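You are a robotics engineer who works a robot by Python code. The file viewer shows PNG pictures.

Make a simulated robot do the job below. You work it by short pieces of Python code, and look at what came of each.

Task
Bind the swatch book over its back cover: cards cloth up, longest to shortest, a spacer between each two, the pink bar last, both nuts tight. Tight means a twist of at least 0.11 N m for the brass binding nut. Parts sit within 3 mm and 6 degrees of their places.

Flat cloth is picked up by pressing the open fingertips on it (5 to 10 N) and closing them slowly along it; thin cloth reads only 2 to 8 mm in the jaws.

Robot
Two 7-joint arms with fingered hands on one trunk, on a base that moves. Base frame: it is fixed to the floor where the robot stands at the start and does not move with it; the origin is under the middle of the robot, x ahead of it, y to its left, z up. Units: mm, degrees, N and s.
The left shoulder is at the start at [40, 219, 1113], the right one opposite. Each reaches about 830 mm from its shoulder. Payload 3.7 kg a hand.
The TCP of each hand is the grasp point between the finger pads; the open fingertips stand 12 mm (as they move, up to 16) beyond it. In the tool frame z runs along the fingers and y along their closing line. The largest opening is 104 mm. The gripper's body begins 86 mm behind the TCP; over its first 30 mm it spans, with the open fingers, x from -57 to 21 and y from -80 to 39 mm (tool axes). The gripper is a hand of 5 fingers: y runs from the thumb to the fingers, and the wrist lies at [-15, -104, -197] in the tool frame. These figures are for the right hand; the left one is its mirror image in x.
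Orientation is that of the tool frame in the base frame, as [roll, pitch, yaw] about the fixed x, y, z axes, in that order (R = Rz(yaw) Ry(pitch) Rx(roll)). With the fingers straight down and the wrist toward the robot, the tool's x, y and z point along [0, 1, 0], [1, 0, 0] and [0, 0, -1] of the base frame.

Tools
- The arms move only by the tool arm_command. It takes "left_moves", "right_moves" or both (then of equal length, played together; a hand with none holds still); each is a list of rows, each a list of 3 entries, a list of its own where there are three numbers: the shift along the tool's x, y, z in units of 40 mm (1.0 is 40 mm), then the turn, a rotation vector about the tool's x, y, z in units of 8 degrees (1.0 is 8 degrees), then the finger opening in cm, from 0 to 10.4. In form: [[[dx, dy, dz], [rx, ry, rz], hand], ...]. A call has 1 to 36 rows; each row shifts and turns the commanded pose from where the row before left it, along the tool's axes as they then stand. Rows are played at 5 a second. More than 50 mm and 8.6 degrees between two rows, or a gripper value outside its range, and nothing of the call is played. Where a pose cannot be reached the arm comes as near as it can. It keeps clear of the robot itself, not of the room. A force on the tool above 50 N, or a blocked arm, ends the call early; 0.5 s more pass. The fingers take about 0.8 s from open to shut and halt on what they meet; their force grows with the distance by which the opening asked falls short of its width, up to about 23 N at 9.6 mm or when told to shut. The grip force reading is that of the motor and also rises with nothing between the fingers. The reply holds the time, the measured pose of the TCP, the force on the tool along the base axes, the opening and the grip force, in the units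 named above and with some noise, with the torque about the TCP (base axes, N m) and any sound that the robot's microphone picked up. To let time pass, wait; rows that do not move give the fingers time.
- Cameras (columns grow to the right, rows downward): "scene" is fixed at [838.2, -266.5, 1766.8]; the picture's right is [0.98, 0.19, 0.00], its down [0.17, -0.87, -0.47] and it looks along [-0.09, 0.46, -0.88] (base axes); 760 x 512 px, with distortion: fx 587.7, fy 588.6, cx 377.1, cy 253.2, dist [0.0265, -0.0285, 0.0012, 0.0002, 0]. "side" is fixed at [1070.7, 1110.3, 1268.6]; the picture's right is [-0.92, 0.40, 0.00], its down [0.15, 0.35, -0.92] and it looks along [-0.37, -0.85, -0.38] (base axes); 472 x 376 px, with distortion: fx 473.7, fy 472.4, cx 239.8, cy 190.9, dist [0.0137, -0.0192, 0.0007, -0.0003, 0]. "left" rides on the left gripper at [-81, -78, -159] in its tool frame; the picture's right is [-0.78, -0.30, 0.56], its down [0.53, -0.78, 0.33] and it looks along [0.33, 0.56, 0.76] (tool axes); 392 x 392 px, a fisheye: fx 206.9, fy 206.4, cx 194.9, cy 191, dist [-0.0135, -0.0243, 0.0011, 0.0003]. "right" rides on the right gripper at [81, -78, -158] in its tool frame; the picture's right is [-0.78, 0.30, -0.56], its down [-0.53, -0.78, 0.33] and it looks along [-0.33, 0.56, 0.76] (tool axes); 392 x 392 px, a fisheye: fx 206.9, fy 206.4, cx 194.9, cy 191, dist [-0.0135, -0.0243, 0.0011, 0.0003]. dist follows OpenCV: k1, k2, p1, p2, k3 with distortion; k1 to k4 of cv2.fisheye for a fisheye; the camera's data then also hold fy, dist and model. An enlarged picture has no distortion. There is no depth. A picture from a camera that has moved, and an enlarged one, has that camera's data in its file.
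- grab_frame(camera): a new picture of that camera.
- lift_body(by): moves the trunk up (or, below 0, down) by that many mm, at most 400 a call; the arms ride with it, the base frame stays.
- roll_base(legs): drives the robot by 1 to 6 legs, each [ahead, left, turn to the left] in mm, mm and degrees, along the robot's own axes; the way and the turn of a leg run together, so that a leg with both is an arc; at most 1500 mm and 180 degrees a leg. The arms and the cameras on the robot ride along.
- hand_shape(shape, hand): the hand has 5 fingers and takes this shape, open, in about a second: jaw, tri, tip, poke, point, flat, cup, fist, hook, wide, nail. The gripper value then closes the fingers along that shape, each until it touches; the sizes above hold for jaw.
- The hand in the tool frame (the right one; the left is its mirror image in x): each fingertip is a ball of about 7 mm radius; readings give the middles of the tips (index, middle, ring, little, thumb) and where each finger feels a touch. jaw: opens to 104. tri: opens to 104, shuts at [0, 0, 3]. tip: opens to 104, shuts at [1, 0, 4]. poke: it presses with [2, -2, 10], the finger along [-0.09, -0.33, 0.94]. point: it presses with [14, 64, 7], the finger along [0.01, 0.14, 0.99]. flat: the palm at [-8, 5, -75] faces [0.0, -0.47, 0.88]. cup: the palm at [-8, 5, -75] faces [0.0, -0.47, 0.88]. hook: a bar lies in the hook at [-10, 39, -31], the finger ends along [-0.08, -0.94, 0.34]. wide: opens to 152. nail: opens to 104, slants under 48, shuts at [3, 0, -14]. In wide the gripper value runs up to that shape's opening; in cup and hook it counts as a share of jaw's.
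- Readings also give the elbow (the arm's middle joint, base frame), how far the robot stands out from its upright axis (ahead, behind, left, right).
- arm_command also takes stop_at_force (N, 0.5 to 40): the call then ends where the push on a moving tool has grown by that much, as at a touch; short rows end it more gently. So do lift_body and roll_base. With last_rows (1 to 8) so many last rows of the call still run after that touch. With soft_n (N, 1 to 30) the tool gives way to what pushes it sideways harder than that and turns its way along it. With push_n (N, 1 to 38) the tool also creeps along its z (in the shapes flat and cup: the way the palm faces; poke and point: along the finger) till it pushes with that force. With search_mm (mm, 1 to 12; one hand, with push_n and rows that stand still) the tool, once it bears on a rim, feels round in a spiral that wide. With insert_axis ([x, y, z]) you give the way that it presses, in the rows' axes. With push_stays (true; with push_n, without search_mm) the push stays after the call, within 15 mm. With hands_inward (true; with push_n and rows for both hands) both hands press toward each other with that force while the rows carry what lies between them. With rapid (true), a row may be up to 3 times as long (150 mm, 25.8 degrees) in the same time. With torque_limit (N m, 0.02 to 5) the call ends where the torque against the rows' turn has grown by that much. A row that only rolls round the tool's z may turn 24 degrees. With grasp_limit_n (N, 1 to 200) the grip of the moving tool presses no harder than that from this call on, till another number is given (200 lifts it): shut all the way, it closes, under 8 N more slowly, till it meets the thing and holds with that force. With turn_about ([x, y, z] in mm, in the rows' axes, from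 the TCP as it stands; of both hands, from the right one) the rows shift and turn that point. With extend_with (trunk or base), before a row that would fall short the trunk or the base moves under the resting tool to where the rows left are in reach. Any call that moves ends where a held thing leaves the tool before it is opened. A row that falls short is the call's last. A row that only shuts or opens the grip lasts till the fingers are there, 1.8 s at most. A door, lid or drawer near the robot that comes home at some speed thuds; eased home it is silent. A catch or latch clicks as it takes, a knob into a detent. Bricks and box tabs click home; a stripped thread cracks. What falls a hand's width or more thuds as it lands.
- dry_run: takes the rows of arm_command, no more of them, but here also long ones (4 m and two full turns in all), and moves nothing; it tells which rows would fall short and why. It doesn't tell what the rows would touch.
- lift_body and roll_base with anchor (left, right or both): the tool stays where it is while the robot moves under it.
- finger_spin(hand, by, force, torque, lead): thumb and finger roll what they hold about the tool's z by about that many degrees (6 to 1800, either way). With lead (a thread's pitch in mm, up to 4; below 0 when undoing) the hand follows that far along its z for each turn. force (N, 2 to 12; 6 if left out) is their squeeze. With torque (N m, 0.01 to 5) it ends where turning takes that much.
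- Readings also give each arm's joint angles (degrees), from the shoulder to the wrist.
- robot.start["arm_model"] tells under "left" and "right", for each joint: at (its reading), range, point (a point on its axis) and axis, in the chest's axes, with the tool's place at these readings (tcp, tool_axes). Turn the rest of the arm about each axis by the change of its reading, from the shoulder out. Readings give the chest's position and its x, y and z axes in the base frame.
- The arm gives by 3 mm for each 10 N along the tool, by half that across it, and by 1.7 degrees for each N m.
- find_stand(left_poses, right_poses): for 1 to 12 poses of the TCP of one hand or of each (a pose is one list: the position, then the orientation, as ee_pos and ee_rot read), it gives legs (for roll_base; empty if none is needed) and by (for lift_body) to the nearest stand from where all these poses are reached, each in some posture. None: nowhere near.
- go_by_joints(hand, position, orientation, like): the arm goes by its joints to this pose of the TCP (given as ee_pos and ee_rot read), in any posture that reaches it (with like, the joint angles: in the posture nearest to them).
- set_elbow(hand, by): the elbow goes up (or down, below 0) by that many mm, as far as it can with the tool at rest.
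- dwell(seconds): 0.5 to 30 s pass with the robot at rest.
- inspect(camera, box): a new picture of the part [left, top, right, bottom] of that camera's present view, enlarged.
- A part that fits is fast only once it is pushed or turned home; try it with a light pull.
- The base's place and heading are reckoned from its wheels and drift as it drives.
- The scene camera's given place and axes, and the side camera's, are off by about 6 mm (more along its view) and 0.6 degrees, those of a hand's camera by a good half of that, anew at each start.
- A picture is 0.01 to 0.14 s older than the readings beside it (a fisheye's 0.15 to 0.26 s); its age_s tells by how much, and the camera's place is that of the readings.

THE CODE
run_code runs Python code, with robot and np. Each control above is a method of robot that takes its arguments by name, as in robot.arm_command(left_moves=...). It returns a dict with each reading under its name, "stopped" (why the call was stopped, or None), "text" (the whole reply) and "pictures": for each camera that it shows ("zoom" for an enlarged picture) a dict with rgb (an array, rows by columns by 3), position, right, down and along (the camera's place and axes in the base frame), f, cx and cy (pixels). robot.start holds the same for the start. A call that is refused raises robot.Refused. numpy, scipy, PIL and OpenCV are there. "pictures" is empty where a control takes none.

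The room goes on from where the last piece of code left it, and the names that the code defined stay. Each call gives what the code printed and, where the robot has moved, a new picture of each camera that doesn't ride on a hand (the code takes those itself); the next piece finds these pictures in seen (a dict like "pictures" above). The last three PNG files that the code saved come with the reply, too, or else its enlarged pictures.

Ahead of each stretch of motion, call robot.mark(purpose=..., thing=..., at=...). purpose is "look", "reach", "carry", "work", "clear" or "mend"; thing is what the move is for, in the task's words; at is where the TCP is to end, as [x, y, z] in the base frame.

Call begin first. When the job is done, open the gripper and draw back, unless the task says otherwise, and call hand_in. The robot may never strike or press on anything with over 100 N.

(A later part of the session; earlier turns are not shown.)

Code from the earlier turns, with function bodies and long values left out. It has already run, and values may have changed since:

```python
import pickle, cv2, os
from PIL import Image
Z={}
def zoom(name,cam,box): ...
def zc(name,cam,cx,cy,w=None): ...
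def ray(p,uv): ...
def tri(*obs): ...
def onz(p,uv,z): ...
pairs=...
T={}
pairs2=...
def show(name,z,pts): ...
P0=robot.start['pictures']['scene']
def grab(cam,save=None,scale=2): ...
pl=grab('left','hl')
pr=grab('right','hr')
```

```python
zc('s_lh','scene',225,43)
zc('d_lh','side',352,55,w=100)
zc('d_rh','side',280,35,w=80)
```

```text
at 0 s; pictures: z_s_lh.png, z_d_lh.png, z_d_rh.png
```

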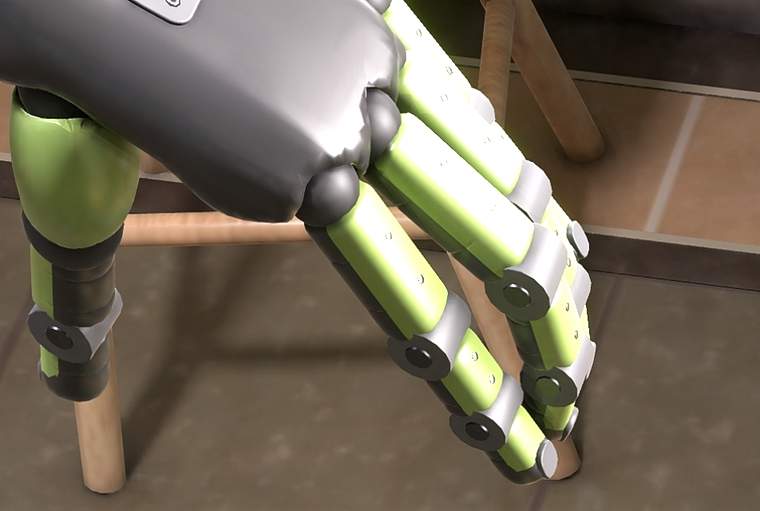

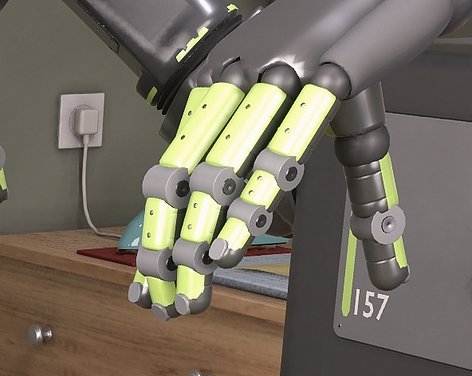

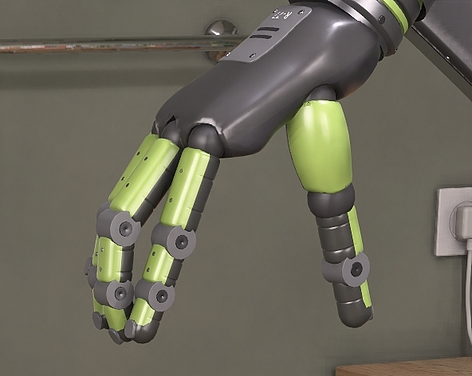

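```python
zoom('r_table','right',[0,140,170,310])
zoom('l_table','left',[200,160,392,352])
zoom('d_body','side',[300,60,472,300])
from scipy.spatial.transform import Rotation as Rot
def Rdown(yawy):  # tool z down, tool y at heading yawy (deg)
    a=np.radians(yawy); y=np.array([np.cos(a),np.sin(a),0]); z=np.array([0,0,-1.]); return np.column_stack([np.cross(y,z),y,z])
def rpy(R): return Rot.from_matrix(R).as_euler('xyz',degrees=True)
def Rof(e): return Rot.from_euler('xyz',e,degrees=True).as_matrix()
def pose(p,R): return [float(v) for v in list(p)+list(rpy(R))]
tests={'grey':((801,17,815),1.),'blue':((946,-42,822),91),'green':((1027,115,820),1),'red':((968,266,822),91),'orange':((923,573,822),91),'place':((675,311,830),91)}
for k,(p,a) in tests.items():
    for hand in ('right','left'):
        aa=a if (hand=='right' or a<45) else a-180
        r=robot.find_stand(**{hand+'_poses':[pose(p,Rdown(aa))]})
        print(k,hand,aa,r['text'])
```

```text
grey right 1.0 legs: [[225.0, 75.0, 0.0]]
by: 0.0
grey left 1.0 legs: [[225.0, 0.0, 0.0]]
by: 0.0
blue right 91 legs: [[750.0, -450.0, 0.0], [0.0, 0.0, 30.0]]
by: 0.0
blue left -89 legs: [[600.0, -450.0, 0.0]]
by: 0.0
green right 1 legs: [[225.0, 75.0, 0.0], [0.0, 0.0, 60.0]]
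by: -100.0
green left 1 legs: [[225.0, 75.0, 0.0], [0.0, 0.0, -60.0]]
by: -100.0
red right 91 legs: [[225.0, 75.0, 0.0], [0.0, 0.0, 90.0]]
by: -100.0
red left -89 legs: None
by: None
orange right 91 legs: [[150.0, 375.0, 0.0], [0.0, 0.0, 90.0]]
by: -100.0
orange left -89 legs: [[150.0, 600.0, 0.0], [0.0, 0.0, -60.0]]
by: -100.0
place right 91 legs: [[150.0, 225.0, 0.0], [0.0, 0.0, 15.0]]
by: 0.0
place left -89 legs: [[225.0, 0.0, 0.0]]
by: 0.0
at 0 s; pictures: scene, side, z_r_table.png, z_l_table.png, z_d_body.png
```

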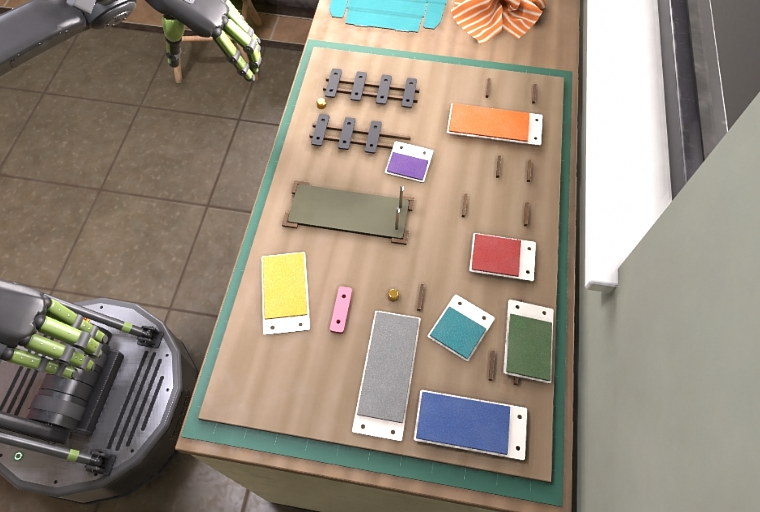

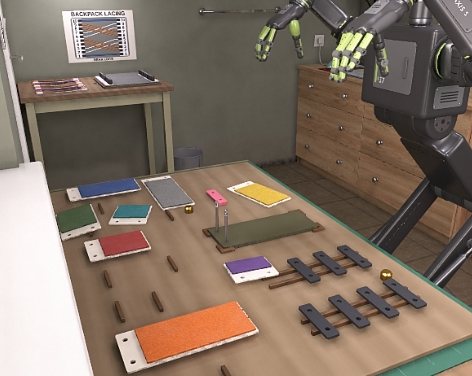

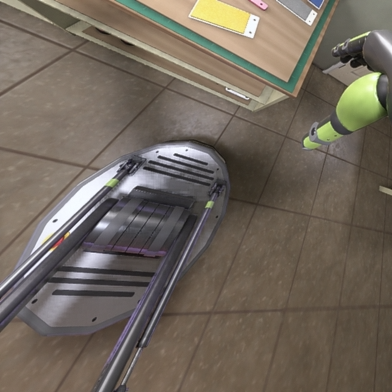

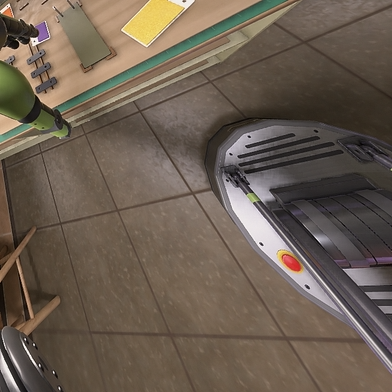

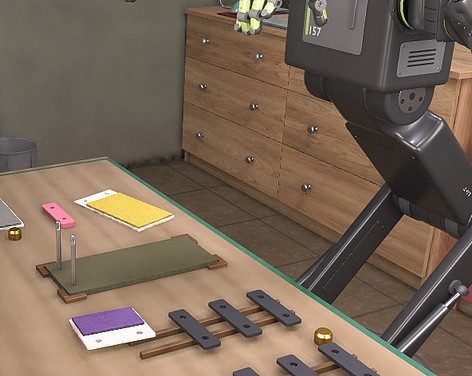

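```python
from scipy.optimize import least_squares
AM=robot.start['arm_model']
def rodr(a,t):
    K=np.array([[0,-a[2],a[1]],[a[2],0,-a[0]],[-a[1],a[0],0]]); return np.eye(3)+np.sin(t)*K+(1-np.cos(t))*K@K
class Arm:
    def __init__(s,h):
        m=AM[h]; s.at=np.array(m['at']); s.rng=np.array(m['range']); s.P=np.array(m['point']); s.A=np.array(m['axis']); s.A/=np.linalg.norm(s.A,axis=1)[:,None]
        s.tcp=np.array(m['tcp']); U,_,V=np.linalg.svd(np.array(m['tool_axes']).T); s.R0=U@V
    def fk(s,q,full=False):
        R=np.eye(3);t=np.zeros(3);ps=[];ax=[]
        for i in range(7):
            ps.append(R@s.P[i]+t); ax.append(R@s.A[i])
            Ri=rodr(s.A[i],np.radians(q[i]-s.at[i])); t=t+R@(s.P[i]-Ri@s.P[i]); R=R@Ri
        p=R@s.tcp+t
        return (p,R@s.R0,np.array(ps),np.array(ax)) if full else (p,R@s.R0)
    def ik(s,p,R,q0,it=60,center=0.0):
        q=np.array(q0,float); lo,hi=s.rng[:,0]+2,s.rng[:,1]-2
        for k in range(it):
            pp,RR,ps,ax=s.fk(q,True)
            e=np.r_[p-pp,200*Rot.from_matrix(R@RR.T).as_rotvec()]
            if np.linalg.norm(e)<0.3 and (center==0 or k>15): break
            J=np.vstack([np.cross(ax,pp-ps).T,200*ax.T])
            free=np.ones(7)
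            for _ in range(2):
                Jf=J*free; Jp=Jf.T@np.linalg.inv(Jf@Jf.T+100*np.eye(6)); dq=np.degrees(Jp@e)
                if center:
                    u=(q-(lo+hi)/2)/((hi-lo)/2); g=-center*u**5*20; g[3]=0
                    dq+=(np.eye(7)-Jp@Jf)@(g*free)
                bad=((q<=lo)&(dq<0))|((q>=hi)&(dq>0))
                if not bad.any(): break
                free[bad]=0
            m=np.abs(dq).max()
            if m>20: dq*=20/m
            q=np.clip(q+dq,lo,hi)
        pp,RR,ps,ax=s.fk(q,True)
        err=np.linalg.norm(np.r_[p-pp,200*Rot.from_matrix(R@RR.T).as_rotvec()])
        return q,err,ps
ARM={h:Arm(h) for h in ('left','right')}
for h in ARM:
    a=ARM[h]; print(h,np.linalg.norm(a.P[3]-a.P[1]),np.linalg.norm(a.P[5]-a.P[3]),np.linalg.norm(a.P[5]-a.P[1]))
    q=a.at.copy(); 
    for e in (2,10,20,30,45,60,144):
        q[3]=e; ps=a.fk(q,True)[2]; print(e,round(np.linalg.norm(ps[5]-ps[1])),end='; ')
    print()
def Rz(a): return Rot.from_euler('z',a,degrees=True).as_matrix()
def tochest(stand,p,R):
    x,y,h,z=stand; Rb=Rz(h); return Rb.T@(np.array(p,float)-[x,y,z]),Rb.T@R
def track(hand,stand,poses,q0,step=60):
    a=ARM[hand]; q=np.array(q0,float); pc,Rc=a.fk(q); out=[]
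    for p,R in poses:
        pt,Rt=tochest(stand,p,R); rv=Rot.from_matrix(Rt@Rc.T).as_rotvec()
        n=int(max(np.linalg.norm(pt-pc)/step,np.degrees(np.linalg.norm(rv))/15,1))+1; worst=0
        for i in range(1,n+1):
            q,err,ps=a.ik(pc+(pt-pc)*i/n,Rot.from_rotvec(rv*i/n).as_matrix()@Rc,q,center=0.3,it=25); worst=max(worst,err)
        pc,Rc=pt,Rt
        el=Rz(stand[2])@ps[3]+[stand[0],stand[1],stand[3]]
        out.append((q.copy(),err,worst,el))
    return out
# floor line of the table front, from the hand cameras
for uv in [(207,497),(150,470),(60,410),(280,472)]:
    print('R',uv,onz(pr,(uv[0]/2,uv[1]/2),0))
for uv in [(160,110),(110,85),(60,58)]: print('Rz',onz(Z['r_table'],uv,0))
for uv in [(250,45),(200,72),(100,115),(10,155)]: print('Lz',onz(Z['l_table'],uv,0))
print('tablefoot',onz(Z['s_base'],(540,487),0),onz(Z['s_base'],(700,510),0))
print('base edge',[onz(Z['s_base'],uv,300) for uv in [(360,260),(230,83),(170,470)]],[onz(Z['s_base'],uv,100) for uv in [(394,230),(370,180),(170,490)]])
print('dresser',[onz(Z['d_body'],uv,0) for uv in [(185,160),(300,220),(420,290)]])
```

```text
left 317.84714879954487 293.43527395321786 412.2979141349129
2 611; 10 611; 20 608; 30 600; 45 579; 60 548; 144 228; 
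right 317.86679600109227 293.4835089063779 352.1992191927744
2 611; 10 611; 20 608; 30 600; 45 579; 60 548; 144 228; 
R (207, 497) [ 527.4 -146.9    0. ]
R (150, 470) [507.2  45.2   0. ]
R (60, 410) [495.3 390.6   0. ]
R (280, 472) [ 717.9 -322.9    0. ]
Rz [326.3 291.4   0. ]
Rz [350.9 535.8   0. ]
Rz [379.4 751.3   0. ]
Lz [ 526.3 -306.5    0. ]
Lz [501.8 -48.7   0. ]
Lz [498.8 587.8   0. ]
Lz [ 485.6 1468.1    0. ]
tablefoot [ 516.7 -164.9    0. ] [ 740.2 -151.2    0. ]
base edge [array([277.6,  29.2, 300. ]), array([ 22.4, 225.4, 300. ]), array([ 146.4, -246.1,  300. ])] [array([234.2, 120.5, 100. ]), array([174.7, 185.5, 100. ]), array([  62.2, -266.1,  100. ])]
dresser [array([ -840. , -2083.6,     0. ]), array([ -894.5, -1200.9,     0. ]), array([-891.4, -533.1,    0. ])]
at 0 s; pictures: none, as the robot has not moved
```

```python
X,e=tri((Z['s_base'],(172,123)),(Z['l_table'],(290,262))); print('estop',X,e)
X,e=tri((Z['s_base'],(297,158)),(Z['l_table'],(237,180)),(Z['r_table'],(131,165))); print('strut',X,e)
X,e=tri((Z['s_base'],(203,408)),(Z['r_table'],(217,189))); print('strut2',X,e)
zoom('s_base2','scene',[60,290,260,512])
zoom('r_base','right',[0,200,130,330])
zoom('l_front','left',[230,160,392,322])
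```

```text
estop [-100.8  186.2  192.6] [np.float64(6.223648393733174), np.float64(6.223648393733153)]
strut [120.7 165.9 240.5] [np.float64(7.363065272286645), np.float64(7.871645940797441), np.float64(10.688491070346064)]
strut2 [ 113.2 -167.8  206. ] [np.float64(1.133202323989145), np.float64(1.133202323989012)]
at 0 s; pictures: z_s_base2.png, z_r_base.png, z_l_front.png
```

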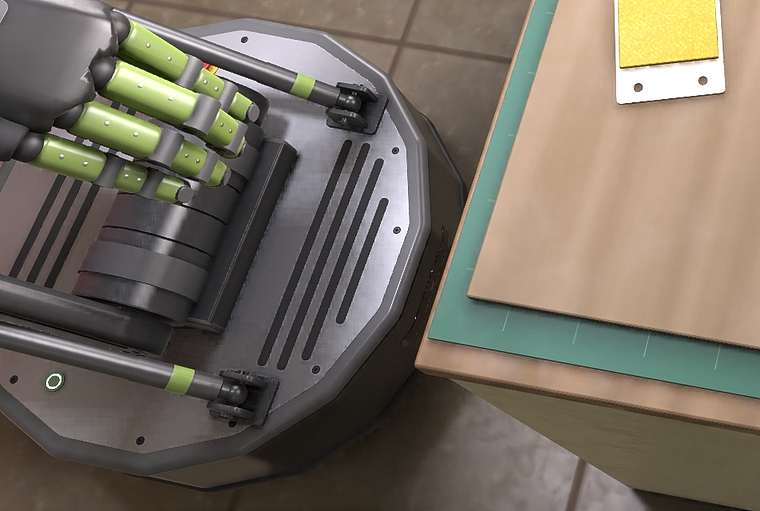

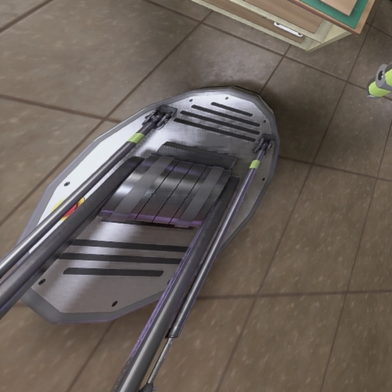

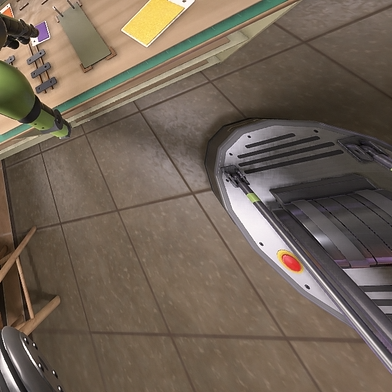

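```python
for uv in [(250,18),(330,33),(385,72),(422,132),(431,220),(402,320),(340,395),(275,445),(150,473),(62,460)]:
    p=onz(Z['s_base2'],uv,188); print(p,round(np.hypot(p[0]+1.4,p[1]-3.3)))
for z in (30,60,90):
  print(z,[round(np.hypot(*onz(Z['s_base2'],uv,z)[:2])) for uv in [(432,122),(465,192),(205,491),(300,476),(375,420)]])
HB=1.25
cards={'grey':((801.6,16.6),-89.2,210),'orange':((923.7,572.7),1.4,191),'blue':((946.1,-42.1),1.3,172),'yellow':((595.2,125),-72.5,153),
'green':((1026.7,115.3),91,134),'red':((968.3,266.2),1.4,115),'teal':((911.9,119.2),67,96),'purple':((765,446),85,77)}
def placec(L): return np.array([765.3,313])+ (13-L/2)*np.array([np.cos(np.radians(HB)),np.sin(np.radians(HB))])
import time
def evalcard(stand,hand,k,side,q0):
    c,h,L=cards[k]; a=h+90*side; b=HB+90*side
    pc=placec(L)
    ps=[([*pc,950],Rdown(b)),([*c,900],Rdown(a)),([*c,818],Rdown(a)),([*c,920],Rdown(a)),([*pc,920],Rdown(b)),([*pc,825],Rdown(b))]
    return track(hand,stand,ps,q0,step=120)
t0=time.time()
for stand in [(205,300,45,1060),(205,220,65,1060),(205,150,85,1060)]:
    print(stand)
    for k in cards:
        for side in (1,-1):
            o=evalcard(stand,'right',k,side,ARM['right'].at)
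            print('  ',k,side,'worst',round(max(x[2] for x in o[1:])),'pick',round(o[2][1]),o[2][0].round(),o[2][3].round(),'place',round(o[5][1]),o[5][0].round(),o[5][3].round())
print(time.time()-t0)
```

```text
[-74.8 261.4 188. ] 268
[ 32.1 261.2 188. ] 260
[118.5 224.8 188. ] 252
[190.2 159.8 188. ] 247
[237.9  59.2 188. ] 246
[244.9 -56.3 188. ] 253
[ 206.2 -146.5  188. ] 256
[ 156.1 -209.   188. ] 264
[  35.  -261.4  188. ] 267
[ -64.2 -267.3  188. ] 278
30 [256, 249, 268, 265, 248]
60 [256, 254, 270, 271, 258]
90 [256, 260, 273, 279, 268]
(205, 300, 45, 1060)
   grey 1 worst 0 pick 0 [ 80. 128. -95. 116.  63. -46.  46.] [ 450. -139. 1090.] place 0 [ 70.  98. -80. 127. 100. -46. -22.] [ 598.  -67. 1071.]
   grey -1 worst 182 pick 57 [ 100.   70. -145.   28.  131. -113.  170.] [ 681.   48. 1065.] place 42 [ 125.   44. -145.  106.  113.  -94.  170.] [ 681.  168. 1182.]
   orange 1 worst 20 pick 20 [ 80.  27. -62.  24.  95. -67. -58.] [ 681.  285. 1018.] place 0 [ 54.  98. -66. 125. 102. -44. -25.] [ 601.  -63. 1081.]
   orange -1 worst 234 pick 91 [  89.    1. -122.    4.   99. -104.  132.] [ 606.  402. 1044.] place 198 [  78.   10. -145.    4.  119. -113.  122.] [634. 355. 978.]
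   blue 1 worst 65 pick 65 [  86.   73.  -16.    4.   51.  -99. -121.] [ 671.   28. 1073.] place 0 [-19.  70.  24. 123.  90. -69. -23.] [589. -52. 957.]
   blue -1 worst 134 pick 0 [ 88.  84. -98.  58.  60. -94. 109.] [ 648.  -12. 1056.] place 33 [ 124.   44. -145.  104.  111.  -94.  170.] [ 682.  167. 1180.]
   yellow 1 worst 63 pick 59 [ 54. 145. -99. 142.  77. -14.  28.] [ 384. -113. 1202.] place 0 [ 72.  95. -81. 121. 103. -47. -28.] [ 606.  -60. 1066.]
   yellow -1 worst 259 pick 30 [-25. 145. -42. 123. 162. -55. 170.] [ 610.  121. 1282.] place 18 [-48. 145.  21. 107. 118. -82. 170.] [ 660.  194. 1223.]
   green 1 worst 190 pick 112 [  97.   57. -132.   26.  133. -100. -165.] [ 701.  119. 1070.] place 0 [ 80.  95. -88. 119. 104. -49. -29.] [ 609.  -57. 1062.]
   green -1 worst 32 pick 0 [ 78.  83. -85.  63.  73. -50.  32.] [ 651.   -7. 1049.] place 32 [ 125.   44. -145.  104.  111.  -97.  170.] [ 681.  166. 1182.]
   red 1 worst 0 pick 0 [ 74.  59. -61.  30. 109. -83. -80.] [ 697.  110. 1020.] place 0 [ 57.  94. -66. 117. 106. -48. -31.] [ 613.  -53. 1070.]
   red -1 worst 28 pick 0 [  89.   40. -102.   31.   70. -103.  122.] [ 702.  219. 1050.] place 28 [ 125.   44. -145.  103.  110.  -97.  170.] [ 682.  165. 1181.]
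   teal 1 worst 161 pick 15 [  91.   56. -138.   12.  149. -113. -158.] [ 702.  123. 1049.] place 0 [ 79.  93. -87. 115. 106. -50. -32.] [ 615.  -51. 1061.]
   teal -1 worst 25 pick 0 [ 82.  95. -91.  99.  52. -72.  81.] [ 606.  -60. 1061.] place 25 [ 124.   44. -145.  102.  110.  -97.  170.] [ 682.  165. 1180.]
   purple 1 worst 0 pick 0 [  83.   41.  -85.   55.  119. -103. -113.] [ 702.  212. 1030.] place 0 [ 69.  92. -77. 112. 108. -50. -34.] [ 618.  -47. 1062.]
   purple -1 worst 130 pick 0 [  94.   51. -104.  110.   54.  -92.  111.] [ 705.  155. 1070.] place 130 [ 132.   34. -145.  101.  116.  -82.  170.] [ 656.  200. 1229.]
(205, 220, 65, 1060)
   grey 1 worst 116 pick 116 [ 168.  145.  -84.  112.   10. -113.  -25.] [578.  30. 818.] place 0 [ 84. 117. -95. 134.  92. -44. -13.] [ 631.  -76. 1071.]
   grey -1 worst 144 pick 15 [ -5. 121. -73.  76. 162. -83. 170.] [ 685.   59. 1205.] place 26 [-35. 145.  -3. 115. 131. -71. 170.] [ 656.  234. 1262.]
   orange 1 worst 0 pick 0 [ 79.  44. -64.  23. 100. -67. -56.] [ 710.  288. 1023.] place 0 [ 67. 117. -84. 132.  98. -37. -16.] [ 637.  -66. 1110.]
   orange -1 worst 84 pick 81 [  93.   27. -121.   24.  100. -103.  144.] [ 662.  369. 1067.] place 68 [ 130.   67. -145.  107.  109. -108.  170.] [ 729.  144. 1136.]
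   blue 1 worst 13 pick 13 [ 119.  104.  -93.   18.   98. -102. -109.] [ 682.  -17. 1030.] place 0 [ 79. 116. -91. 130.  97. -42. -18.] [ 637.  -70. 1084.]
   blue -1 worst 113 pick 0 [ 21. 113. -70.  71.  94. -73. 121.] [ 680.    7. 1160.] place 18 [-36. 145.  -4. 112. 129. -71. 170.] [ 658.  236. 1259.]
   yellow 1 worst 220 pick 220 [ 163.  145.  -82.  142.   81. -113.   24.] [569.  11. 823.] place 0 [ 84. 116. -95. 128.  97. -45. -19.] [ 638.  -71. 1070.]
   yellow -1 worst 199 pick 28 [-12. 145. -65. 134. 162. -45. 170.] [ 625.  134. 1302.] place 15 [-36. 145.  -4. 111. 129. -71. 170.] [ 658.  238. 1257.]
   green 1 worst 237 pick 73 [  72.   75.  -57.   19.   76. -113. -170.] [ 735.  122. 1040.] place 0 [ 86. 115. -96. 126.  98. -46. -21.] [ 640.  -69. 1066.]
   green -1 worst 121 pick 0 [ 90. 108. -99.  75.  69. -51.  41.] [ 667.  -39. 1057.] place 11 [-37. 145.  -4. 110. 128. -71. 170.] [ 659.  239. 1256.]
   red 1 worst 0 pick 0 [ 75.  89. -86.  52. 132. -68. -74.] [ 718.   49. 1055.] place 0 [ 76. 114. -89. 124. 103. -42. -24.] [ 644.  -63. 1088.]
   red -1 worst 117 pick 0 [  92.   66. -106.   49.   74. -107.  134.] [ 738.  173. 1061.] place 50 [ 130.   68. -145.  104.  104. -109.  170.] [ 730.  136. 1130.]
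   teal 1 worst 36 pick 1 [ -53.   97.   19.   32.  141. -109. -149.] [ 726.   73. 1073.] place 0 [ 67. 114. -83. 122. 107. -39. -28.] [ 648.  -56. 1104.]
   teal -1 worst 84 pick 0 [ 50. 119. -78. 108.  59. -60.  98.] [ 639.  -51. 1150.] place 12 [-38. 145.  -6. 108. 129. -70. 170.] [ 661.  243. 1252.]
   purple 1 worst 0 pick 0 [  78.   63.  -80.   65.  121.  -99. -107.] [ 736.  191. 1031.] place 0 [ 77. 113. -89. 120. 105. -44. -28.] [ 650.  -58. 1084.]
   purple -1 worst 45 pick 0 [  93.   69. -102.  113.   54.  -97.  115.] [ 739.  161. 1063.] place 41 [ 130.   69. -145.  102.  102. -110.  170.] [ 730.  134. 1129.]
(205, 150, 85, 1060)
   grey 1 worst 96 pick 73 [ 168.  145.  -57.  105.   14. -113.  -26.] [617.  90. 818.] place 0 [  96.  140. -101.  136.   90.  -52.  -13.] [ 625.  -79. 1032.]
   grey -1 worst 288 pick 12 [  26.  126. -111.   77.  162.  -82.  170.] [ 689.   64. 1209.] place 11 [-26. 145. -27. 118. 137. -62. 170.] [ 628.  280. 1281.]
   orange 1 worst 0 pick 0 [ 72.  70. -66.  33. 109. -63. -51.] [ 728.  267. 1027.] place 0 [ 85. 138. -97. 134.  95. -43. -16.] [ 633.  -73. 1079.]
   orange -1 worst 77 pick 75 [  94.   47. -128.   24.  105. -101.  144.] [ 667.  378. 1064.] place 8 [-27. 145. -28. 118. 136. -62. 170.] [ 628.  282. 1280.]
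   blue 1 worst 30 pick 12 [ 108.  120.  -57.   12.   73. -105. -113.] [ 697.    3. 1025.] place 0 [  96.  139. -100.  132.   92.  -52.  -17.] [ 630.  -75. 1034.]
   blue -1 worst 42 pick 0 [  44.  125. -105.   73.  100.  -67.  121.] [ 686.   25. 1177.] place 4 [-27. 145. -28. 117. 136. -62. 170.] [ 628.  283. 1279.]
   yellow 1 worst 219 pick 219 [ 143.  145.  -77.  142.   82. -113.   43.] [611.  -2. 865.] place 0 [  98.  139. -100.  130.   93.  -54.  -18.] [ 631.  -73. 1026.]
   yellow -1 worst 253 pick 24 [  1. 144. -90. 136. 162. -44. 170.] [ 628.  146. 1306.] place 1 [-27. 145. -29. 116. 135. -62. 170.] [ 629.  284. 1278.]
   green 1 worst 115 pick 69 [ 101.   96. -109.   19.   99. -109. -170.] [ 743.  127. 1051.] place 0 [ 86. 137. -97. 128.  99. -45. -21.] [ 640.  -68. 1071.]
   green -1 worst 0 pick 0 [  71.  128. -100.   77.   80.  -39.   46.] [ 675.  -23. 1115.] place 0 [-27. 143. -29. 114. 133. -63. 170.] [ 637.  277. 1274.]
   red 1 worst 0 pick 0 [ 112.  113. -103.   55.  113.  -75.  -68.] [ 717.   45. 1016.] place 0 [ 94. 137. -99. 126.  97. -51. -22.] [ 639.  -68. 1043.]
   red -1 worst 0 pick 0 [-31. 108. -17.  54. 108. -89. 135.] [ 735.  207. 1130.] place 0 [-26. 141. -29. 113. 132. -65. 170.] [ 645.  269. 1270.]
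   teal 1 worst 1 pick 0 [  87.  109. -105.   36.  126. -111. -144.] [ 726.   58. 1059.] place 0 [ 89. 136. -98. 124. 100. -48. -24.] [ 644.  -64. 1059.]
   teal -1 worst 271 pick 0 [ 61. 137. -96. 109.  59. -57. 100.] [ 641.  -43. 1163.] place 0 [-24. 139. -29. 111. 130. -67. 170.] [ 654.  261. 1264.]
   purple 1 worst 0 pick 0 [  73.   85.  -80.   68.  126.  -94. -107.] [ 745.  189. 1049.] place 0 [ 90. 135. -98. 121. 101. -49. -26.] [ 647.  -62. 1056.]
   purple -1 worst 165 pick 0 [ 90.  90. -99. 116.  53. -99. 116.] [ 745.  163. 1057.] place 0 [-23. 136. -29. 109. 128. -70. 170.] [ 662.  252. 1258.]
9.868641376495361
at 0 s; pictures: none, as the robot has not moved
```

```python
print('sill',tri((P0,(586,276)),(pl,(418/2,112/2)),(pr,(343/2,64/2))))
print('sill back',tri((P0,(618,279)),(pl,(408/2,100/2)),(pr,(346/2,52/2))))
print('stool foot',onz(P0,(178,82),0))
def Rtilt(yawy,tilt,hand):
    # tilt>0: fingers point towards the little-finger side (wrist moves to the index side)
    s=-1 if hand=='right' else 1
    return Rdown(yawy)@Rot.from_euler('y',s*tilt,degrees=True).as_matrix()
def u2(h): return np.array([np.cos(np.radians(h)),np.sin(np.radians(h))])
def evalcard(stand,hand,k,off,tilt,q0=None,roll=0):
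    side=1 if hand=='right' else -1
    c,h,L=cards[k]; a=h+90*side; b=HB+90*side; c=np.array(c)-off*u2(h); pc=placec(L)-off*u2(HB)
    Ra=Rtilt(a,tilt,hand)@Rot.from_euler('x',roll,degrees=True).as_matrix(); Rb=Rtilt(b,tilt,hand)
    ps=[([*c,950],Ra),([*c,822],Ra),([*c,910],Ra),([*pc,910],Rb),([*pc,830],Rb)]
    o=track(hand,stand,ps,ARM[hand].at if q0 is None else q0,step=100)
    print('  ',hand,k,'worst',round(max(x[2] for x in o)),'pick',round(o[1][1]),o[1][0].round(),o[1][3].round(),'place',round(o[4][1]),o[4][0].round(),o[4][3].round())
def evalsp(stand,hand,c,name='sp'):
    R=Rdown(HB); pc=(765.3,313)
    o=track(hand,stand,[([*c,950],R),([*c,820],R),([*c,910],R),([*pc,910],R),([*pc,830],R)],ARM[hand].at,step=100)
    print('  ',hand,name,'worst',round(max(x[2] for x in o)),'pick',round(o[1][1]),o[1][0].round(),o[1][3].round(),'place',round(o[4][1]),o[4][0].round(),o[4][3].round())
SP={k:(T[k+'_h1']+T[k+'_h2'])/2 for k in ['A1','A2','A3','A4','B1','B2','B3']}
for st in [(215,280,42,1080),(215,270,46,1080)]:
    print(st); evalcard(st,'right','grey',4,3); evalcard(st,'right','orange',30,8); evalcard(st,'right','blue',30,8); evalsp(st,'left',SP['A1'][:2]);evalsp(st,'left',SP['B1'][:2])
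for st in [(170,280,0,1080),(215,280,0,1080),(215,250,-20,1080)]:
    print(st); evalcard(st,'right','yellow',4,3); evalsp(st,'left',SP['B2'][:2])
for st in [(215,100,-45,1080),(215,150,-50,1080),(215,200,-50,1080)]:
    print(st); evalcard(st,'left','green',4,3,roll=8.6);evalcard(st,'left','green',4,3,roll=-8.6); evalcard(st,'left','red',15,5);evalcard(st,'left','teal',3,3);evalcard(st,'left','purple',0,3); evalsp(st,'left',SP['B3'][:2]); evalsp(st,'left',SP['A4'][:2]); evalsp(st,'left',(699,111),'pink');evalsp(st,'left',(784,155),'nut1');evalsp(st,'left',(555,561),'nut2')
```

```text
sill (array([1070.3,  168.5,  971.4]), [np.float64(1.975090904564218), np.float64(11.05868448296947), np.float64(9.547612017609717)])
sill back (array([1109.6,  172.8,  983.2]), [np.float64(7.1821951806253574), np.float64(13.562595579795916), np.float64(17.029144625297587)])
stool foot [-272.7 1264.9    0. ]
(215, 280, 42, 1080)
   right grey worst 0 pick 0 [ 81. 120. -98. 121.  52. -52.  57.] [ 478. -163. 1100.] place 0 [ 60.  89. -72. 129.  86. -44. -11.] [ 620.  -78. 1074.]
   right orange worst 0 pick 0 [ 78.  24. -69.  35.  92. -58. -49.] [ 684.  252. 1025.] place 0 [ 55.  90. -68. 136.  74. -44.  -2.] [ 616.  -82. 1077.]
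   right blue worst 0 pick 0 [  65.   87.  -82.   35.  141.  -83. -111.] [ 627.  -71. 1068.] place 0 [ 59.  90. -72. 134.  76. -44.  -4.] [ 617.  -81. 1076.]
   left sp worst 93 pick 0 [ 74.  31. -81. 104.  56. -62.  35.] [ 199.  759. 1005.] place 93 [ 76. -21. -87.  58.  49. -66.  53.] [ 395.  558. 1014.]
   left sp worst 86 pick 0 [ 81.  17. -93. 112.  48. -68.  62.] [ 277.  726. 1033.] place 86 [ 77. -21. -88.  59.  51. -65.  53.] [ 395.  558. 1015.]
(215, 270, 46, 1080)
   right grey worst 0 pick 0 [ 83. 126. -99. 122.  52. -52.  57.] [ 477. -163. 1098.] place 0 [ 62.  94. -76. 131.  85. -42.  -9.] [ 628.  -77. 1086.]
   right orange worst 0 pick 0 [ 77.  31. -70.  42.  92. -57. -45.] [ 698.  240. 1024.] place 0 [ 56.  95. -71. 138.  72. -41.   1.] [ 625.  -80. 1092.]
   right blue worst 0 pick 0 [  83.   94. -103.   40.  144.  -81. -111.] [ 626.  -79. 1076.] place 0 [ 67.  95. -81. 136.  74. -42.  -2.] [ 625.  -80. 1086.]
   left sp worst 115 pick 0 [ 74.  27. -81.  99.  58. -61.  30.] [ 190.  739. 1003.] place 100 [ 76. -21. -88.  60.  52. -63.  51.] [ 375.  559. 1010.]
   left sp worst 106 pick 0 [ 81.  14. -93. 108.  50. -66.  57.] [ 259.  710. 1030.] place 101 [ 76. -21. -88.  60.  52. -63.  51.] [ 375.  559. 1010.]
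(170, 280, 0, 1080)
   right yellow worst 0 pick 0 [ 84.  54. -97. 130.  45. -69.  67.] [ 410. -185. 1058.] place 0 [ 74.  16. -73.  71.  94. -67. -44.] [ 508.   -9. 1001.]
   left sp worst 0 pick 0 [ 68.  59. -77. 125.  43. -76.  70.] [ 378.  759. 1017.] place 0 [ 82.  18. -88.  82.  48. -74.  70.] [ 513.  579. 1038.]
(215, 280, 0, 1080)
   right yellow worst 0 pick 0 [ 84.  56. -99. 139.  41. -73.  73.] [ 444. -193. 1057.] place 0 [ 74.  21. -76.  85.  92. -63. -35.] [ 545.  -38. 1001.]
   left sp worst 0 pick 0 [ 70.  63. -83. 134.  41. -78.  76.] [ 405.  773. 1030.] place 0 [ 84.  22. -92.  94.  48. -77.  79.] [ 553.  598. 1048.]
(215, 250, -20, 1080)
   right yellow worst 0 pick 0 [ 87.  26. -99. 122.  46. -68.  67.] [ 409. -185. 1060.] place 0 [ 76. -13. -78.  55.  97. -67. -51.] [ 486.   12. 1014.]
   left sp worst 23 pick 17 [ 43. 103. -66. 142.  43. -57.  81.] [ 403.  747. 1126.] place 0 [ 70.  55. -76. 116.  42. -87.  81.] [ 588.  610. 1018.]
(215, 100, -45, 1080)
   left green worst 0 pick 0 [ 75.  56. -71.  50.  59. -70.  41.] [ 708.  275. 1038.] place 0 [  93.  129. -101.  113.  118.  -64.  -71.] [ 447.  541. 1067.]
   left green worst 0 pick 0 [ 64.  65. -66.  72.  39. -63.  62.] [ 692.  327. 1022.] place 0 [  92.  129. -101.  113.  119.  -63.  -71.] [ 447.  541. 1069.]
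   left red worst 0 pick 0 [ 41.  79. -37.  48. 117. -77. -85.] [ 657.  403. 1036.] place 0 [  88.  130. -100.  115.  120.  -59.  -73.] [ 442.  542. 1083.]
   left teal worst 0 pick 0 [ 55.  81. -62.  98.  56. -58.  46.] [ 657.  406. 1052.] place 0 [  92.  126. -101.  109.  120.  -64.  -72.] [ 466.  537. 1071.]
   left purple worst 0 pick 0 [  87.  140. -102.  116.   68.  -43.   25.] [ 389.  545. 1087.] place 0 [  97.  124. -102.  106.  118.  -66.  -71.] [ 475.  534. 1057.]
   left sp worst 128 pick 128 [ 168.  145.  -77.  106.   18. -113.  -43.] [497. 407. 839.] place 0 [  89.  126. -102.  132.   49.  -60.   64.] [ 465.  538. 1080.]
   left sp worst 0 pick 0 [147. 145. -77.  86.  52. -92. -32.] [438. 465. 875.] place 0 [ 83. 125. -99. 132.  48. -57.  67.] [ 469.  536. 1098.]
   left pink worst 10 pick 4 [ 70.  82. -86. 142.  41. -94. 108.] [ 659.  405. 1060.] place 0 [ 68. 125. -92. 132.  47. -51.  75.] [ 481.  528. 1141.]
   left nut1 worst 0 pick 0 [ 57.  93. -72. 130.  43. -76.  93.] [ 625.  448. 1085.] place 0 [ 63. 125. -89. 132.  47. -48.  77.] [ 485.  523. 1155.]
   left nut2 worst 121 pick 113 [ 168.  145.  -50.   93.   27. -113.  -60.] [488. 410. 838.] place 0 [  87.  126. -101.  132.   49.  -59.   65.] [ 466.  537. 1086.]
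(215, 150, -50, 1080)
   left green worst 0 pick 0 [ 75.  58. -71.  51.  58. -71.  45.] [ 720.  293. 1039.] place 0 [  92.  133. -101.  119.  115.  -60.  -64.] [ 465.  573. 1069.]
   left green worst 0 pick 0 [ 64.  66. -67.  73.  38. -65.  66.] [ 709.  341. 1025.] place 0 [  91.  133. -101.  119.  116.  -59.  -64.] [ 466.  573. 1073.]
   left red worst 0 pick 0 [ 38.  87. -48.  57. 130. -67. -83.] [ 668.  442. 1066.] place 0 [  87.  134. -100.  121.  117.  -55.  -66.] [ 461.  574. 1086.]
   left teal worst 0 pick 0 [ 55.  82. -63.  99.  54. -60.  52.] [ 681.  419. 1054.] place 0 [  91.  130. -101.  115.  117.  -60.  -65.] [ 483.  569. 1072.]
   left purple worst 3 pick 0 [  83.  144. -102.  123.   61.  -42.   37.] [ 407.  578. 1105.] place 0 [  97.  128. -103.  112.  115.  -63.  -64.] [ 491.  566. 1054.]
   left sp worst 111 pick 111 [ 168.  145.  -78.  109.   36. -113.  -19.] [523. 431. 839.] place 0 [  90.  127. -103.  136.   45.  -65.   72.] [ 499.  565. 1078.]
   left sp worst 4 pick 4 [ 168.  145.  -66.   95.   30. -108.  -44.] [519. 433. 839.] place 0 [  86.  126. -101.  136.   45.  -64.   74.] [ 502.  564. 1090.]
   left pink worst 10 pick 0 [ 78.  78. -94. 141.  43. -98. 115.] [ 694.  396. 1062.] place 0 [ 69. 125. -93. 136.  44. -56.  82.] [ 514.  554. 1138.]
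   left nut1 worst 0 pick 0 [ 59.  91. -74. 130.  43. -82.  98.] [ 659.  454. 1079.] place 0 [ 64. 125. -90. 136.  44. -54.  85.] [ 519.  549. 1154.]
   left nut2 worst 159 pick 158 [ 137.  145.  -66.   79.   58. -113.  -32.] [445. 522. 903.] place 0 [  85.  126. -101.  136.   45.  -64.   74.] [ 502.  564. 1091.]
(215, 200, -50, 1080)
   left green worst 0 pick 0 [ 77.  50. -72.  43.  56. -71.  46.] [ 721.  294. 1039.] place 0 [ 86. 126. -99. 123. 113. -51. -55.] [ 502.  614. 1090.]
   left green worst 0 pick 0 [ 68.  59. -69.  67.  37. -67.  66.] [ 716.  348. 1020.] place 0 [ 85. 126. -99. 123. 114. -50. -55.] [ 503.  614. 1093.]
   left red worst 0 pick 0 [ 39.  82. -42.  60. 120. -66. -74.] [ 676.  476. 1047.] place 0 [ 79. 127. -97. 125. 115. -45. -57.] [ 501.  613. 1112.]
   left teal worst 0 pick 0 [ 61.  74. -66.  95.  51. -65.  54.] [ 698.  430. 1038.] place 0 [ 85. 123. -98. 119. 115. -51. -57.] [ 517.  609. 1092.]
   left purple worst 0 pick 0 [  82.  138. -102.  129.   52.  -47.   51.] [ 436.  626. 1107.] place 0 [  91.  122. -101.  116.  113.  -55.  -56.] [ 523.  607. 1074.]
   left sp worst 145 pick 145 [ 168.  145.  -90.  126.   39. -113.   -1.] [526. 478. 838.] place 0 [ 79. 116. -96. 137.  43. -69.  86.] [ 557.  590. 1101.]
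   left sp worst 24 pick 24 [ 168.  145.  -72.   99.   32. -113.  -35.] [521. 482. 839.] place 0 [ 77. 115. -95. 137.  43. -69.  86.] [ 558.  589. 1105.]
   left pink worst 0 pick 0 [  87.   67. -102.  135.   47.  -99.  120.] [ 715.  386. 1070.] place 0 [ 72. 115. -91. 137.  43. -67.  88.] [ 561.  586. 1118.]
   left nut1 worst 0 pick 0 [ 71.  81. -84. 126.  44. -88. 100.] [ 688.  458. 1061.] place 0 [ 64. 115. -85. 137.  43. -64.  91.] [ 565.  581. 1134.]
   left nut2 worst 193 pick 193 [ 156.  145.  -65.   97.   44. -113.  -27.] [487. 521. 857.] place 0 [ 76. 115. -94. 137.  43. -68.  87.] [ 559.  589. 1109.]
at 0 s; pictures: none, as the robot has not moved
```

```python
def proj(p,X):
    X=np.atleast_2d(np.array(X,float))-np.array(p['position'],float)
    x=X@p['right'];y=X@p['down'];z=X@p['along']
    if p.get('dist') is not None:
        d=np.array(p['dist'],float)
        if p.get('model')=='fisheye':
            r=np.hypot(x,y); th=np.arctan2(r,z); td=th*(1+d[0]*th**2+d[1]*th**4+d[2]*th**6+d[3]*th**8); a=x/r*td;b=y/r*td
        else:
            a=x/z;b=y/z;r2=a*a+b*b;k=1+d[0]*r2+d[1]*r2*r2; a,b=a*k+2*d[2]*a*b+d[3]*(r2+2*a*a), b*k+d[2]*(r2+2*b*b)+2*d[3]*a*b
    else: a=x/z;b=y/z
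    return np.column_stack([p['cx']+p['f']*a,p['cy']+p.get('fy',p['f'])*b]).squeeze()
SZ={'scene':(760,512),'side':(472,376),'left':(392,392),'right':(392,392)}
def zat(name,cam,X,w=None,save=False,pic=None):
    p=pic or robot.grab_frame(camera=cam)['pictures'][cam]
    u,v=proj(p,X); W,H=SZ[cam]; w=w or W/6; h=w*H/W
    u=np.clip(u,w/2,W-w/2); v=np.clip(v,h/2,H-h/2)
    r=robot.inspect(camera=cam, box=[int(round(u-w/2)),int(round(v-h/2)),int(round(u+w/2)),int(round(v+h/2))])
    Z[name]=r['pictures']['zoom']; Z[name]['cam']=cam
    return Z[name]
def sheet(names,fn,cols=3,marks=None,scale=1):
    ims=[]
    for n in names:
        im=np.ascontiguousarray(Z[n]['rgb']).copy()
        if scale!=1: im=cv2.resize(im,None,fx=scale,fy=scale,interpolation=cv2.INTER_CUBIC)
        for uv in (marks or {}).get(n,[]):
            cv2.drawMarker(im,(int(round((uv[0]+.5)*scale-.5)),int(round((uv[1]+.5)*scale-.5))),(255,0,0),cv2.MARKER_CROSS,9,1)
        cv2.putText(im,n,(3,14),cv2.FONT_HERSHEY_SIMPLEX,0.45,(255,255,0),1); ims.append(im)
    h=max(i.shape[0] for i in ims); w=max(i.shape[1] for i in ims); cols=min(cols,len(ims)); rows=-(-len(ims)//cols)
    S=np.zeros((rows*h,cols*w,3),np.uint8)
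    for i,im in enumerate(ims): S[(i//cols)*h:(i//cols)*h+im.shape[0],(i%cols)*w:(i%cols)*w+im.shape[1]]=im
    Image.fromarray(S).save(fn+'.png')
mk={}
for cam,keys in (('left',['yel','pink','grey','B1','red','blue']),('right',['yel','pink','grey','red','blue','teal'])):
    ns=[]
    for k in keys:
        n=cam[0]+'0_'+k; p=zat(n,cam,(T[k+'_h1']+T[k+'_h2'])/2,w=50); ns.append(n); mk[n]=[proj(p,T[k+'_h1']),proj(p,T[k+'_h2'])]
        print(n,p['rgb'].shape,p['f'],p['cx'],p['cy'],p['position'],np.round(p['along'],4).tolist())
    sheet(ns,'sheet_'+cam,marks=mk)
```

```text
l0_yel (392, 392, 3) 784.8 -488.6 426.9 [ 396.6  253.7 1284.2] [0.5548, 0.3322, -0.7629]
l0_pink (392, 392, 3) 1007.7 -422.5 546.0 [ 396.6  253.7 1284.2] [0.5548, 0.3322, -0.7629]
l0_grey (392, 392, 3) 606.8 -360.1 660.8 [ 396.6  253.7 1284.2] [0.5548, 0.3322, -0.7629]
l0_B1 (392, 392, 3) 1462.4 134.1 -213.4 [ 396.6  253.7 1284.2] [0.5548, 0.3322, -0.7629]
l0_red (392, 392, 3) 1270.2 68.8 786.3 [ 396.6  253.7 1284.2] [0.5548, 0.3322, -0.7629]
l0_blue (392, 392, 3) 707.0 -191.8 806.4 [ 396.6  253.7 1284.2] [0.5548, 0.3322, -0.7629]
r0_yel (392, 392, 3) 1173.3 793.0 459.3 [ 336.8  -11.9 1271.3] [0.5557, -0.3352, -0.7608]
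r0_pink (392, 392, 3) 1098.1 742.9 641.3 [ 336.8  -11.9 1271.3] [0.5557, -0.3352, -0.7608]
r0_grey (392, 392, 3) 1444.7 361.1 603.4 [ 336.8  -11.9 1271.3] [0.5557, -0.3352, -0.7608]
r0_red (392, 392, 3) 716.3 528.8 831.1 [ 336.8  -11.9 1271.3] [0.5557, -0.3352, -0.7608]
r0_blue (392, 392, 3) 1236.2 250.8 829.0 [ 336.8  -11.9 1271.3] [0.5557, -0.3352, -0.7608]
r0_teal (392, 392, 3) 948.7 542.2 823.5 [ 336.8  -11.9 1271.3] [0.5557, -0.3352, -0.7608]
at 0 s; pictures: sheet_left.png, sheet_right.png
```

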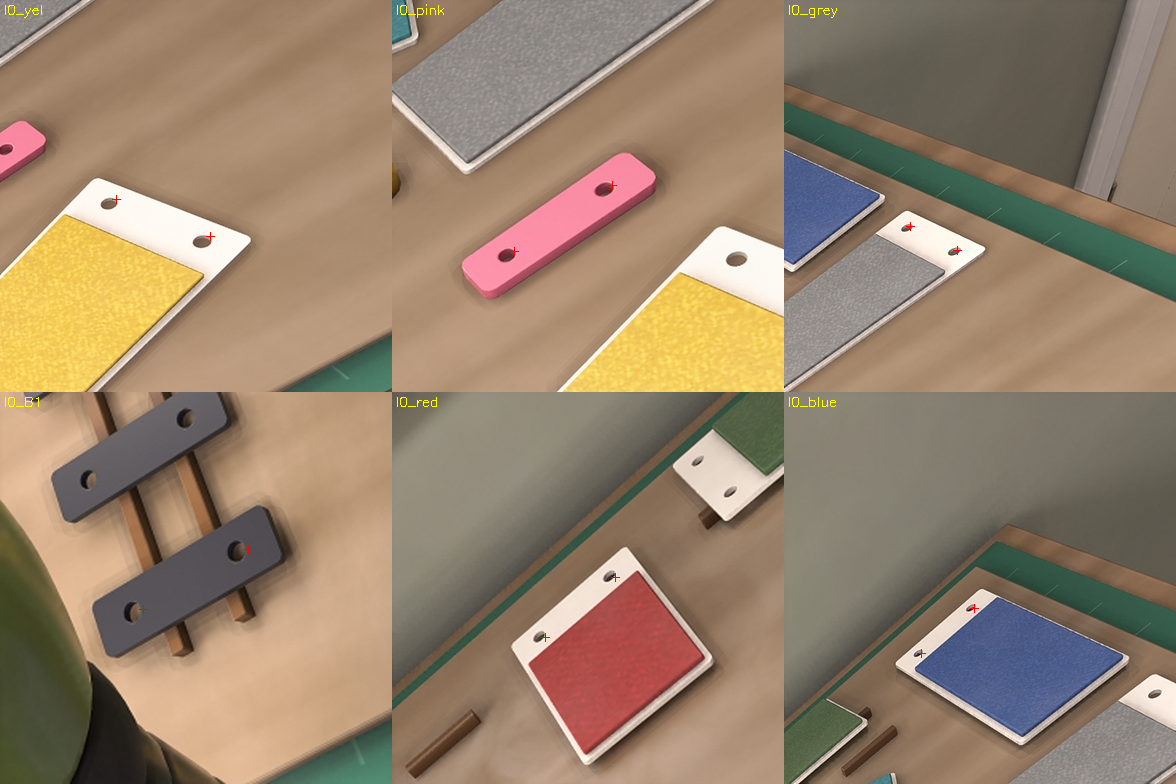

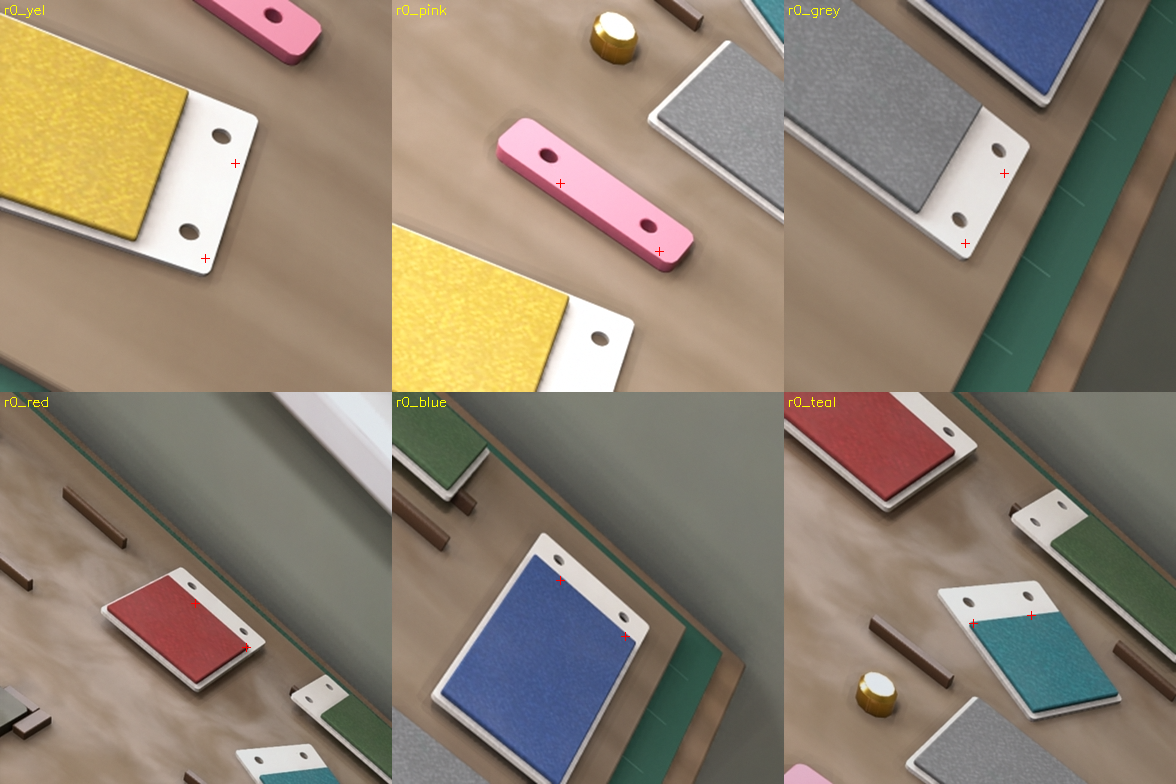

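```python
from scipy.ndimage import gaussian_filter, map_coordinates
from scipy.optimize import minimize
def circ(X,r,n=(0,0,1),N=48):
    n=np.array(n,float);n/=np.linalg.norm(n); a=np.cross(n,[1,0,0.01]);a/=np.linalg.norm(a);b=np.cross(n,a); t=np.arange(N)*2*np.pi/N
    return np.array(X)+r*(np.outer(np.cos(t),a)+np.outer(np.sin(t),b))
def fithole(p,X,uv0=None,r=3.7,n=(0,0,1),search=4,sig=0.8,scales=(1.0,)):
    """rim of a round hole near X; returns uv, scale, score"""
    c=proj(p,X); E=proj(p,circ(X,r,n))-c
    if uv0 is None: uv0=c
    Tn=np.roll(E,-1,0)-np.roll(E,1,0); Nn=np.column_stack([Tn[:,1],-Tn[:,0]]); Nn/=np.linalg.norm(Nn,axis=1)[:,None]
    if (Nn*E).sum()<0: Nn=-Nn
    g=np.log(p['rgb'].astype(float).mean(2)+12)
    gx=gaussian_filter(g,sig,order=(0,1)); gy=gaussian_filter(g,sig,order=(1,0))
    def sc(cs,s):
        P=cs[:,None,:]+s*E[None]
        co=[P[...,1],P[...,0]]
        v=map_coordinates(gx,co,order=1,mode='constant')*Nn[:,0]+map_coordinates(gy,co,order=1,mode='constant')*Nn[:,1]
        return (np.sqrt(np.maximum(v,0)+1e-3)+0.5*np.sqrt(np.maximum(-v,0)+1e-3)).mean(1)-1.5*np.sqrt(1e-3)
    d=np.arange(-search,search+.01,0.5 if search<12 else 1.0); G=np.array(np.meshgrid(d,d)).reshape(2,-1).T+uv0
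    best=max(((sc(G,s),s) for s in scales),key=lambda t:t[0].max()); u=G[best[0].argmax()]
    o=minimize(lambda x:-sc(x[None,:2],x[2])[0]+2*max(abs(x[2]-1)-0.08,0),np.r_[u,best[1]],method='Nelder-Mead',options=dict(initial_simplex=np.r_[u,best[1]]+np.vstack([np.zeros(3),np.diag([.5,.5,.02])]),xatol=.02,fatol=1e-5))
    return o.x[:2],o.x[2],-o.fun,o.x[:2]+o.x[2]*E
def crops(items,fn,half=26,scale=4,cols=6):
    ims=[]
    for lab,p,uv,E in items:
        M=np.array([[scale,0,(half-uv[0])*scale],[0,scale,(half-uv[1])*scale]],float)
        im=cv2.warpAffine(np.ascontiguousarray(p['rgb']),M,(2*half*scale,2*half*scale),flags=cv2.INTER_CUBIC)
        for q in (E[::2] if E is not None else []): cv2.circle(im,tuple(int(round(v)) for v in (q-uv+half)*scale),1,(255,0,0),-1)
        cv2.drawMarker(im,(half*scale,half*scale),(0,255,0),cv2.MARKER_CROSS,7,1)
        cv2.putText(im,lab,(2,11),cv2.FONT_HERSHEY_SIMPLEX,0.38,(0,0,255),1); ims.append(im)
    h=ims[0].shape[0]; cols=min(cols,len(ims)); rows=-(-len(ims)//cols); S=np.zeros((rows*h,cols*h,3),np.uint8)
    for i,im in enumerate(ims): S[(i//cols)*h:(i//cols+1)*h,(i%cols)*h:(i%cols+1)*h]=im
    Image.fromarray(S).save(fn+'.png')
for n in Z:
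    if 'cam' not in Z[n]: Z[n]['cam']={'s':'scene','d':'side','l':'left','r':'right'}[n[0]]
    Z[n]['stand']=0
OBS=[]  # (point, picture name, uv, sigma px)
it1=[];it2=[]
for k,ab in {**pairs,**pairs2}.items():
    if '_h' in k:
        nrm={'gre':(0.15,0,1) if k[:5]=='green' else (0,0,1),'pur':(0,-0.12,1)}.get(k[:3],(0,0,1))
        for j,(n,uv) in enumerate(ab):
            u,s,q,E=fithole(Z[n],T[k],np.array(uv,float),n=nrm,search=2); OBS.append((k,n,u,0.4)); (it1,it2)[j].append((f'{k} {s:.2f}',Z[n],u,E))
    elif k.startswith('post') and k.endswith('top'):
        for n,uv in ab: OBS.append((k,n,np.array(uv,float),1.0))
crops(it1,'c1',half=20,scale=4,cols=8); crops(it2,'c2',half=20,scale=4,cols=8)
it3=[]
guess={'l0_yel':[(202,241),(109,203)],'l0_pink':[(115,255),(212,189)],'l0_grey':[(170,251),(122,228)],'l0_B1':[(133,220),(237,158)],'l0_red':[(147,244),(217,184)],'l0_blue':[(134,261),(187,216)],
'r0_yel':[(189,231),(221,136)],'r0_pink':[(156,155),(256,226)],'r0_grey':[(175,219),(214,150)],'r0_red':[(191,193),(243,239)],'r0_blue':[(167,168),(232,225)],'r0_teal':[(184,210),(244,204)]}
for n,g in guess.items():
    for j in (0,1):
        k=n[3:]+'_h%d'%(j+1); u,s,q,E=fithole(Z[n],T[k],np.array(g[j],float),search=2); OBS.append((k,n,u,0.4)); it3.append((f'{n} {s:.2f}',Z[n],u,E))
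crops(it3,'c3',half=20,scale=4,cols=8)
```

```text
at 0 s; pictures: c1.png, c2.png, c3.png
```

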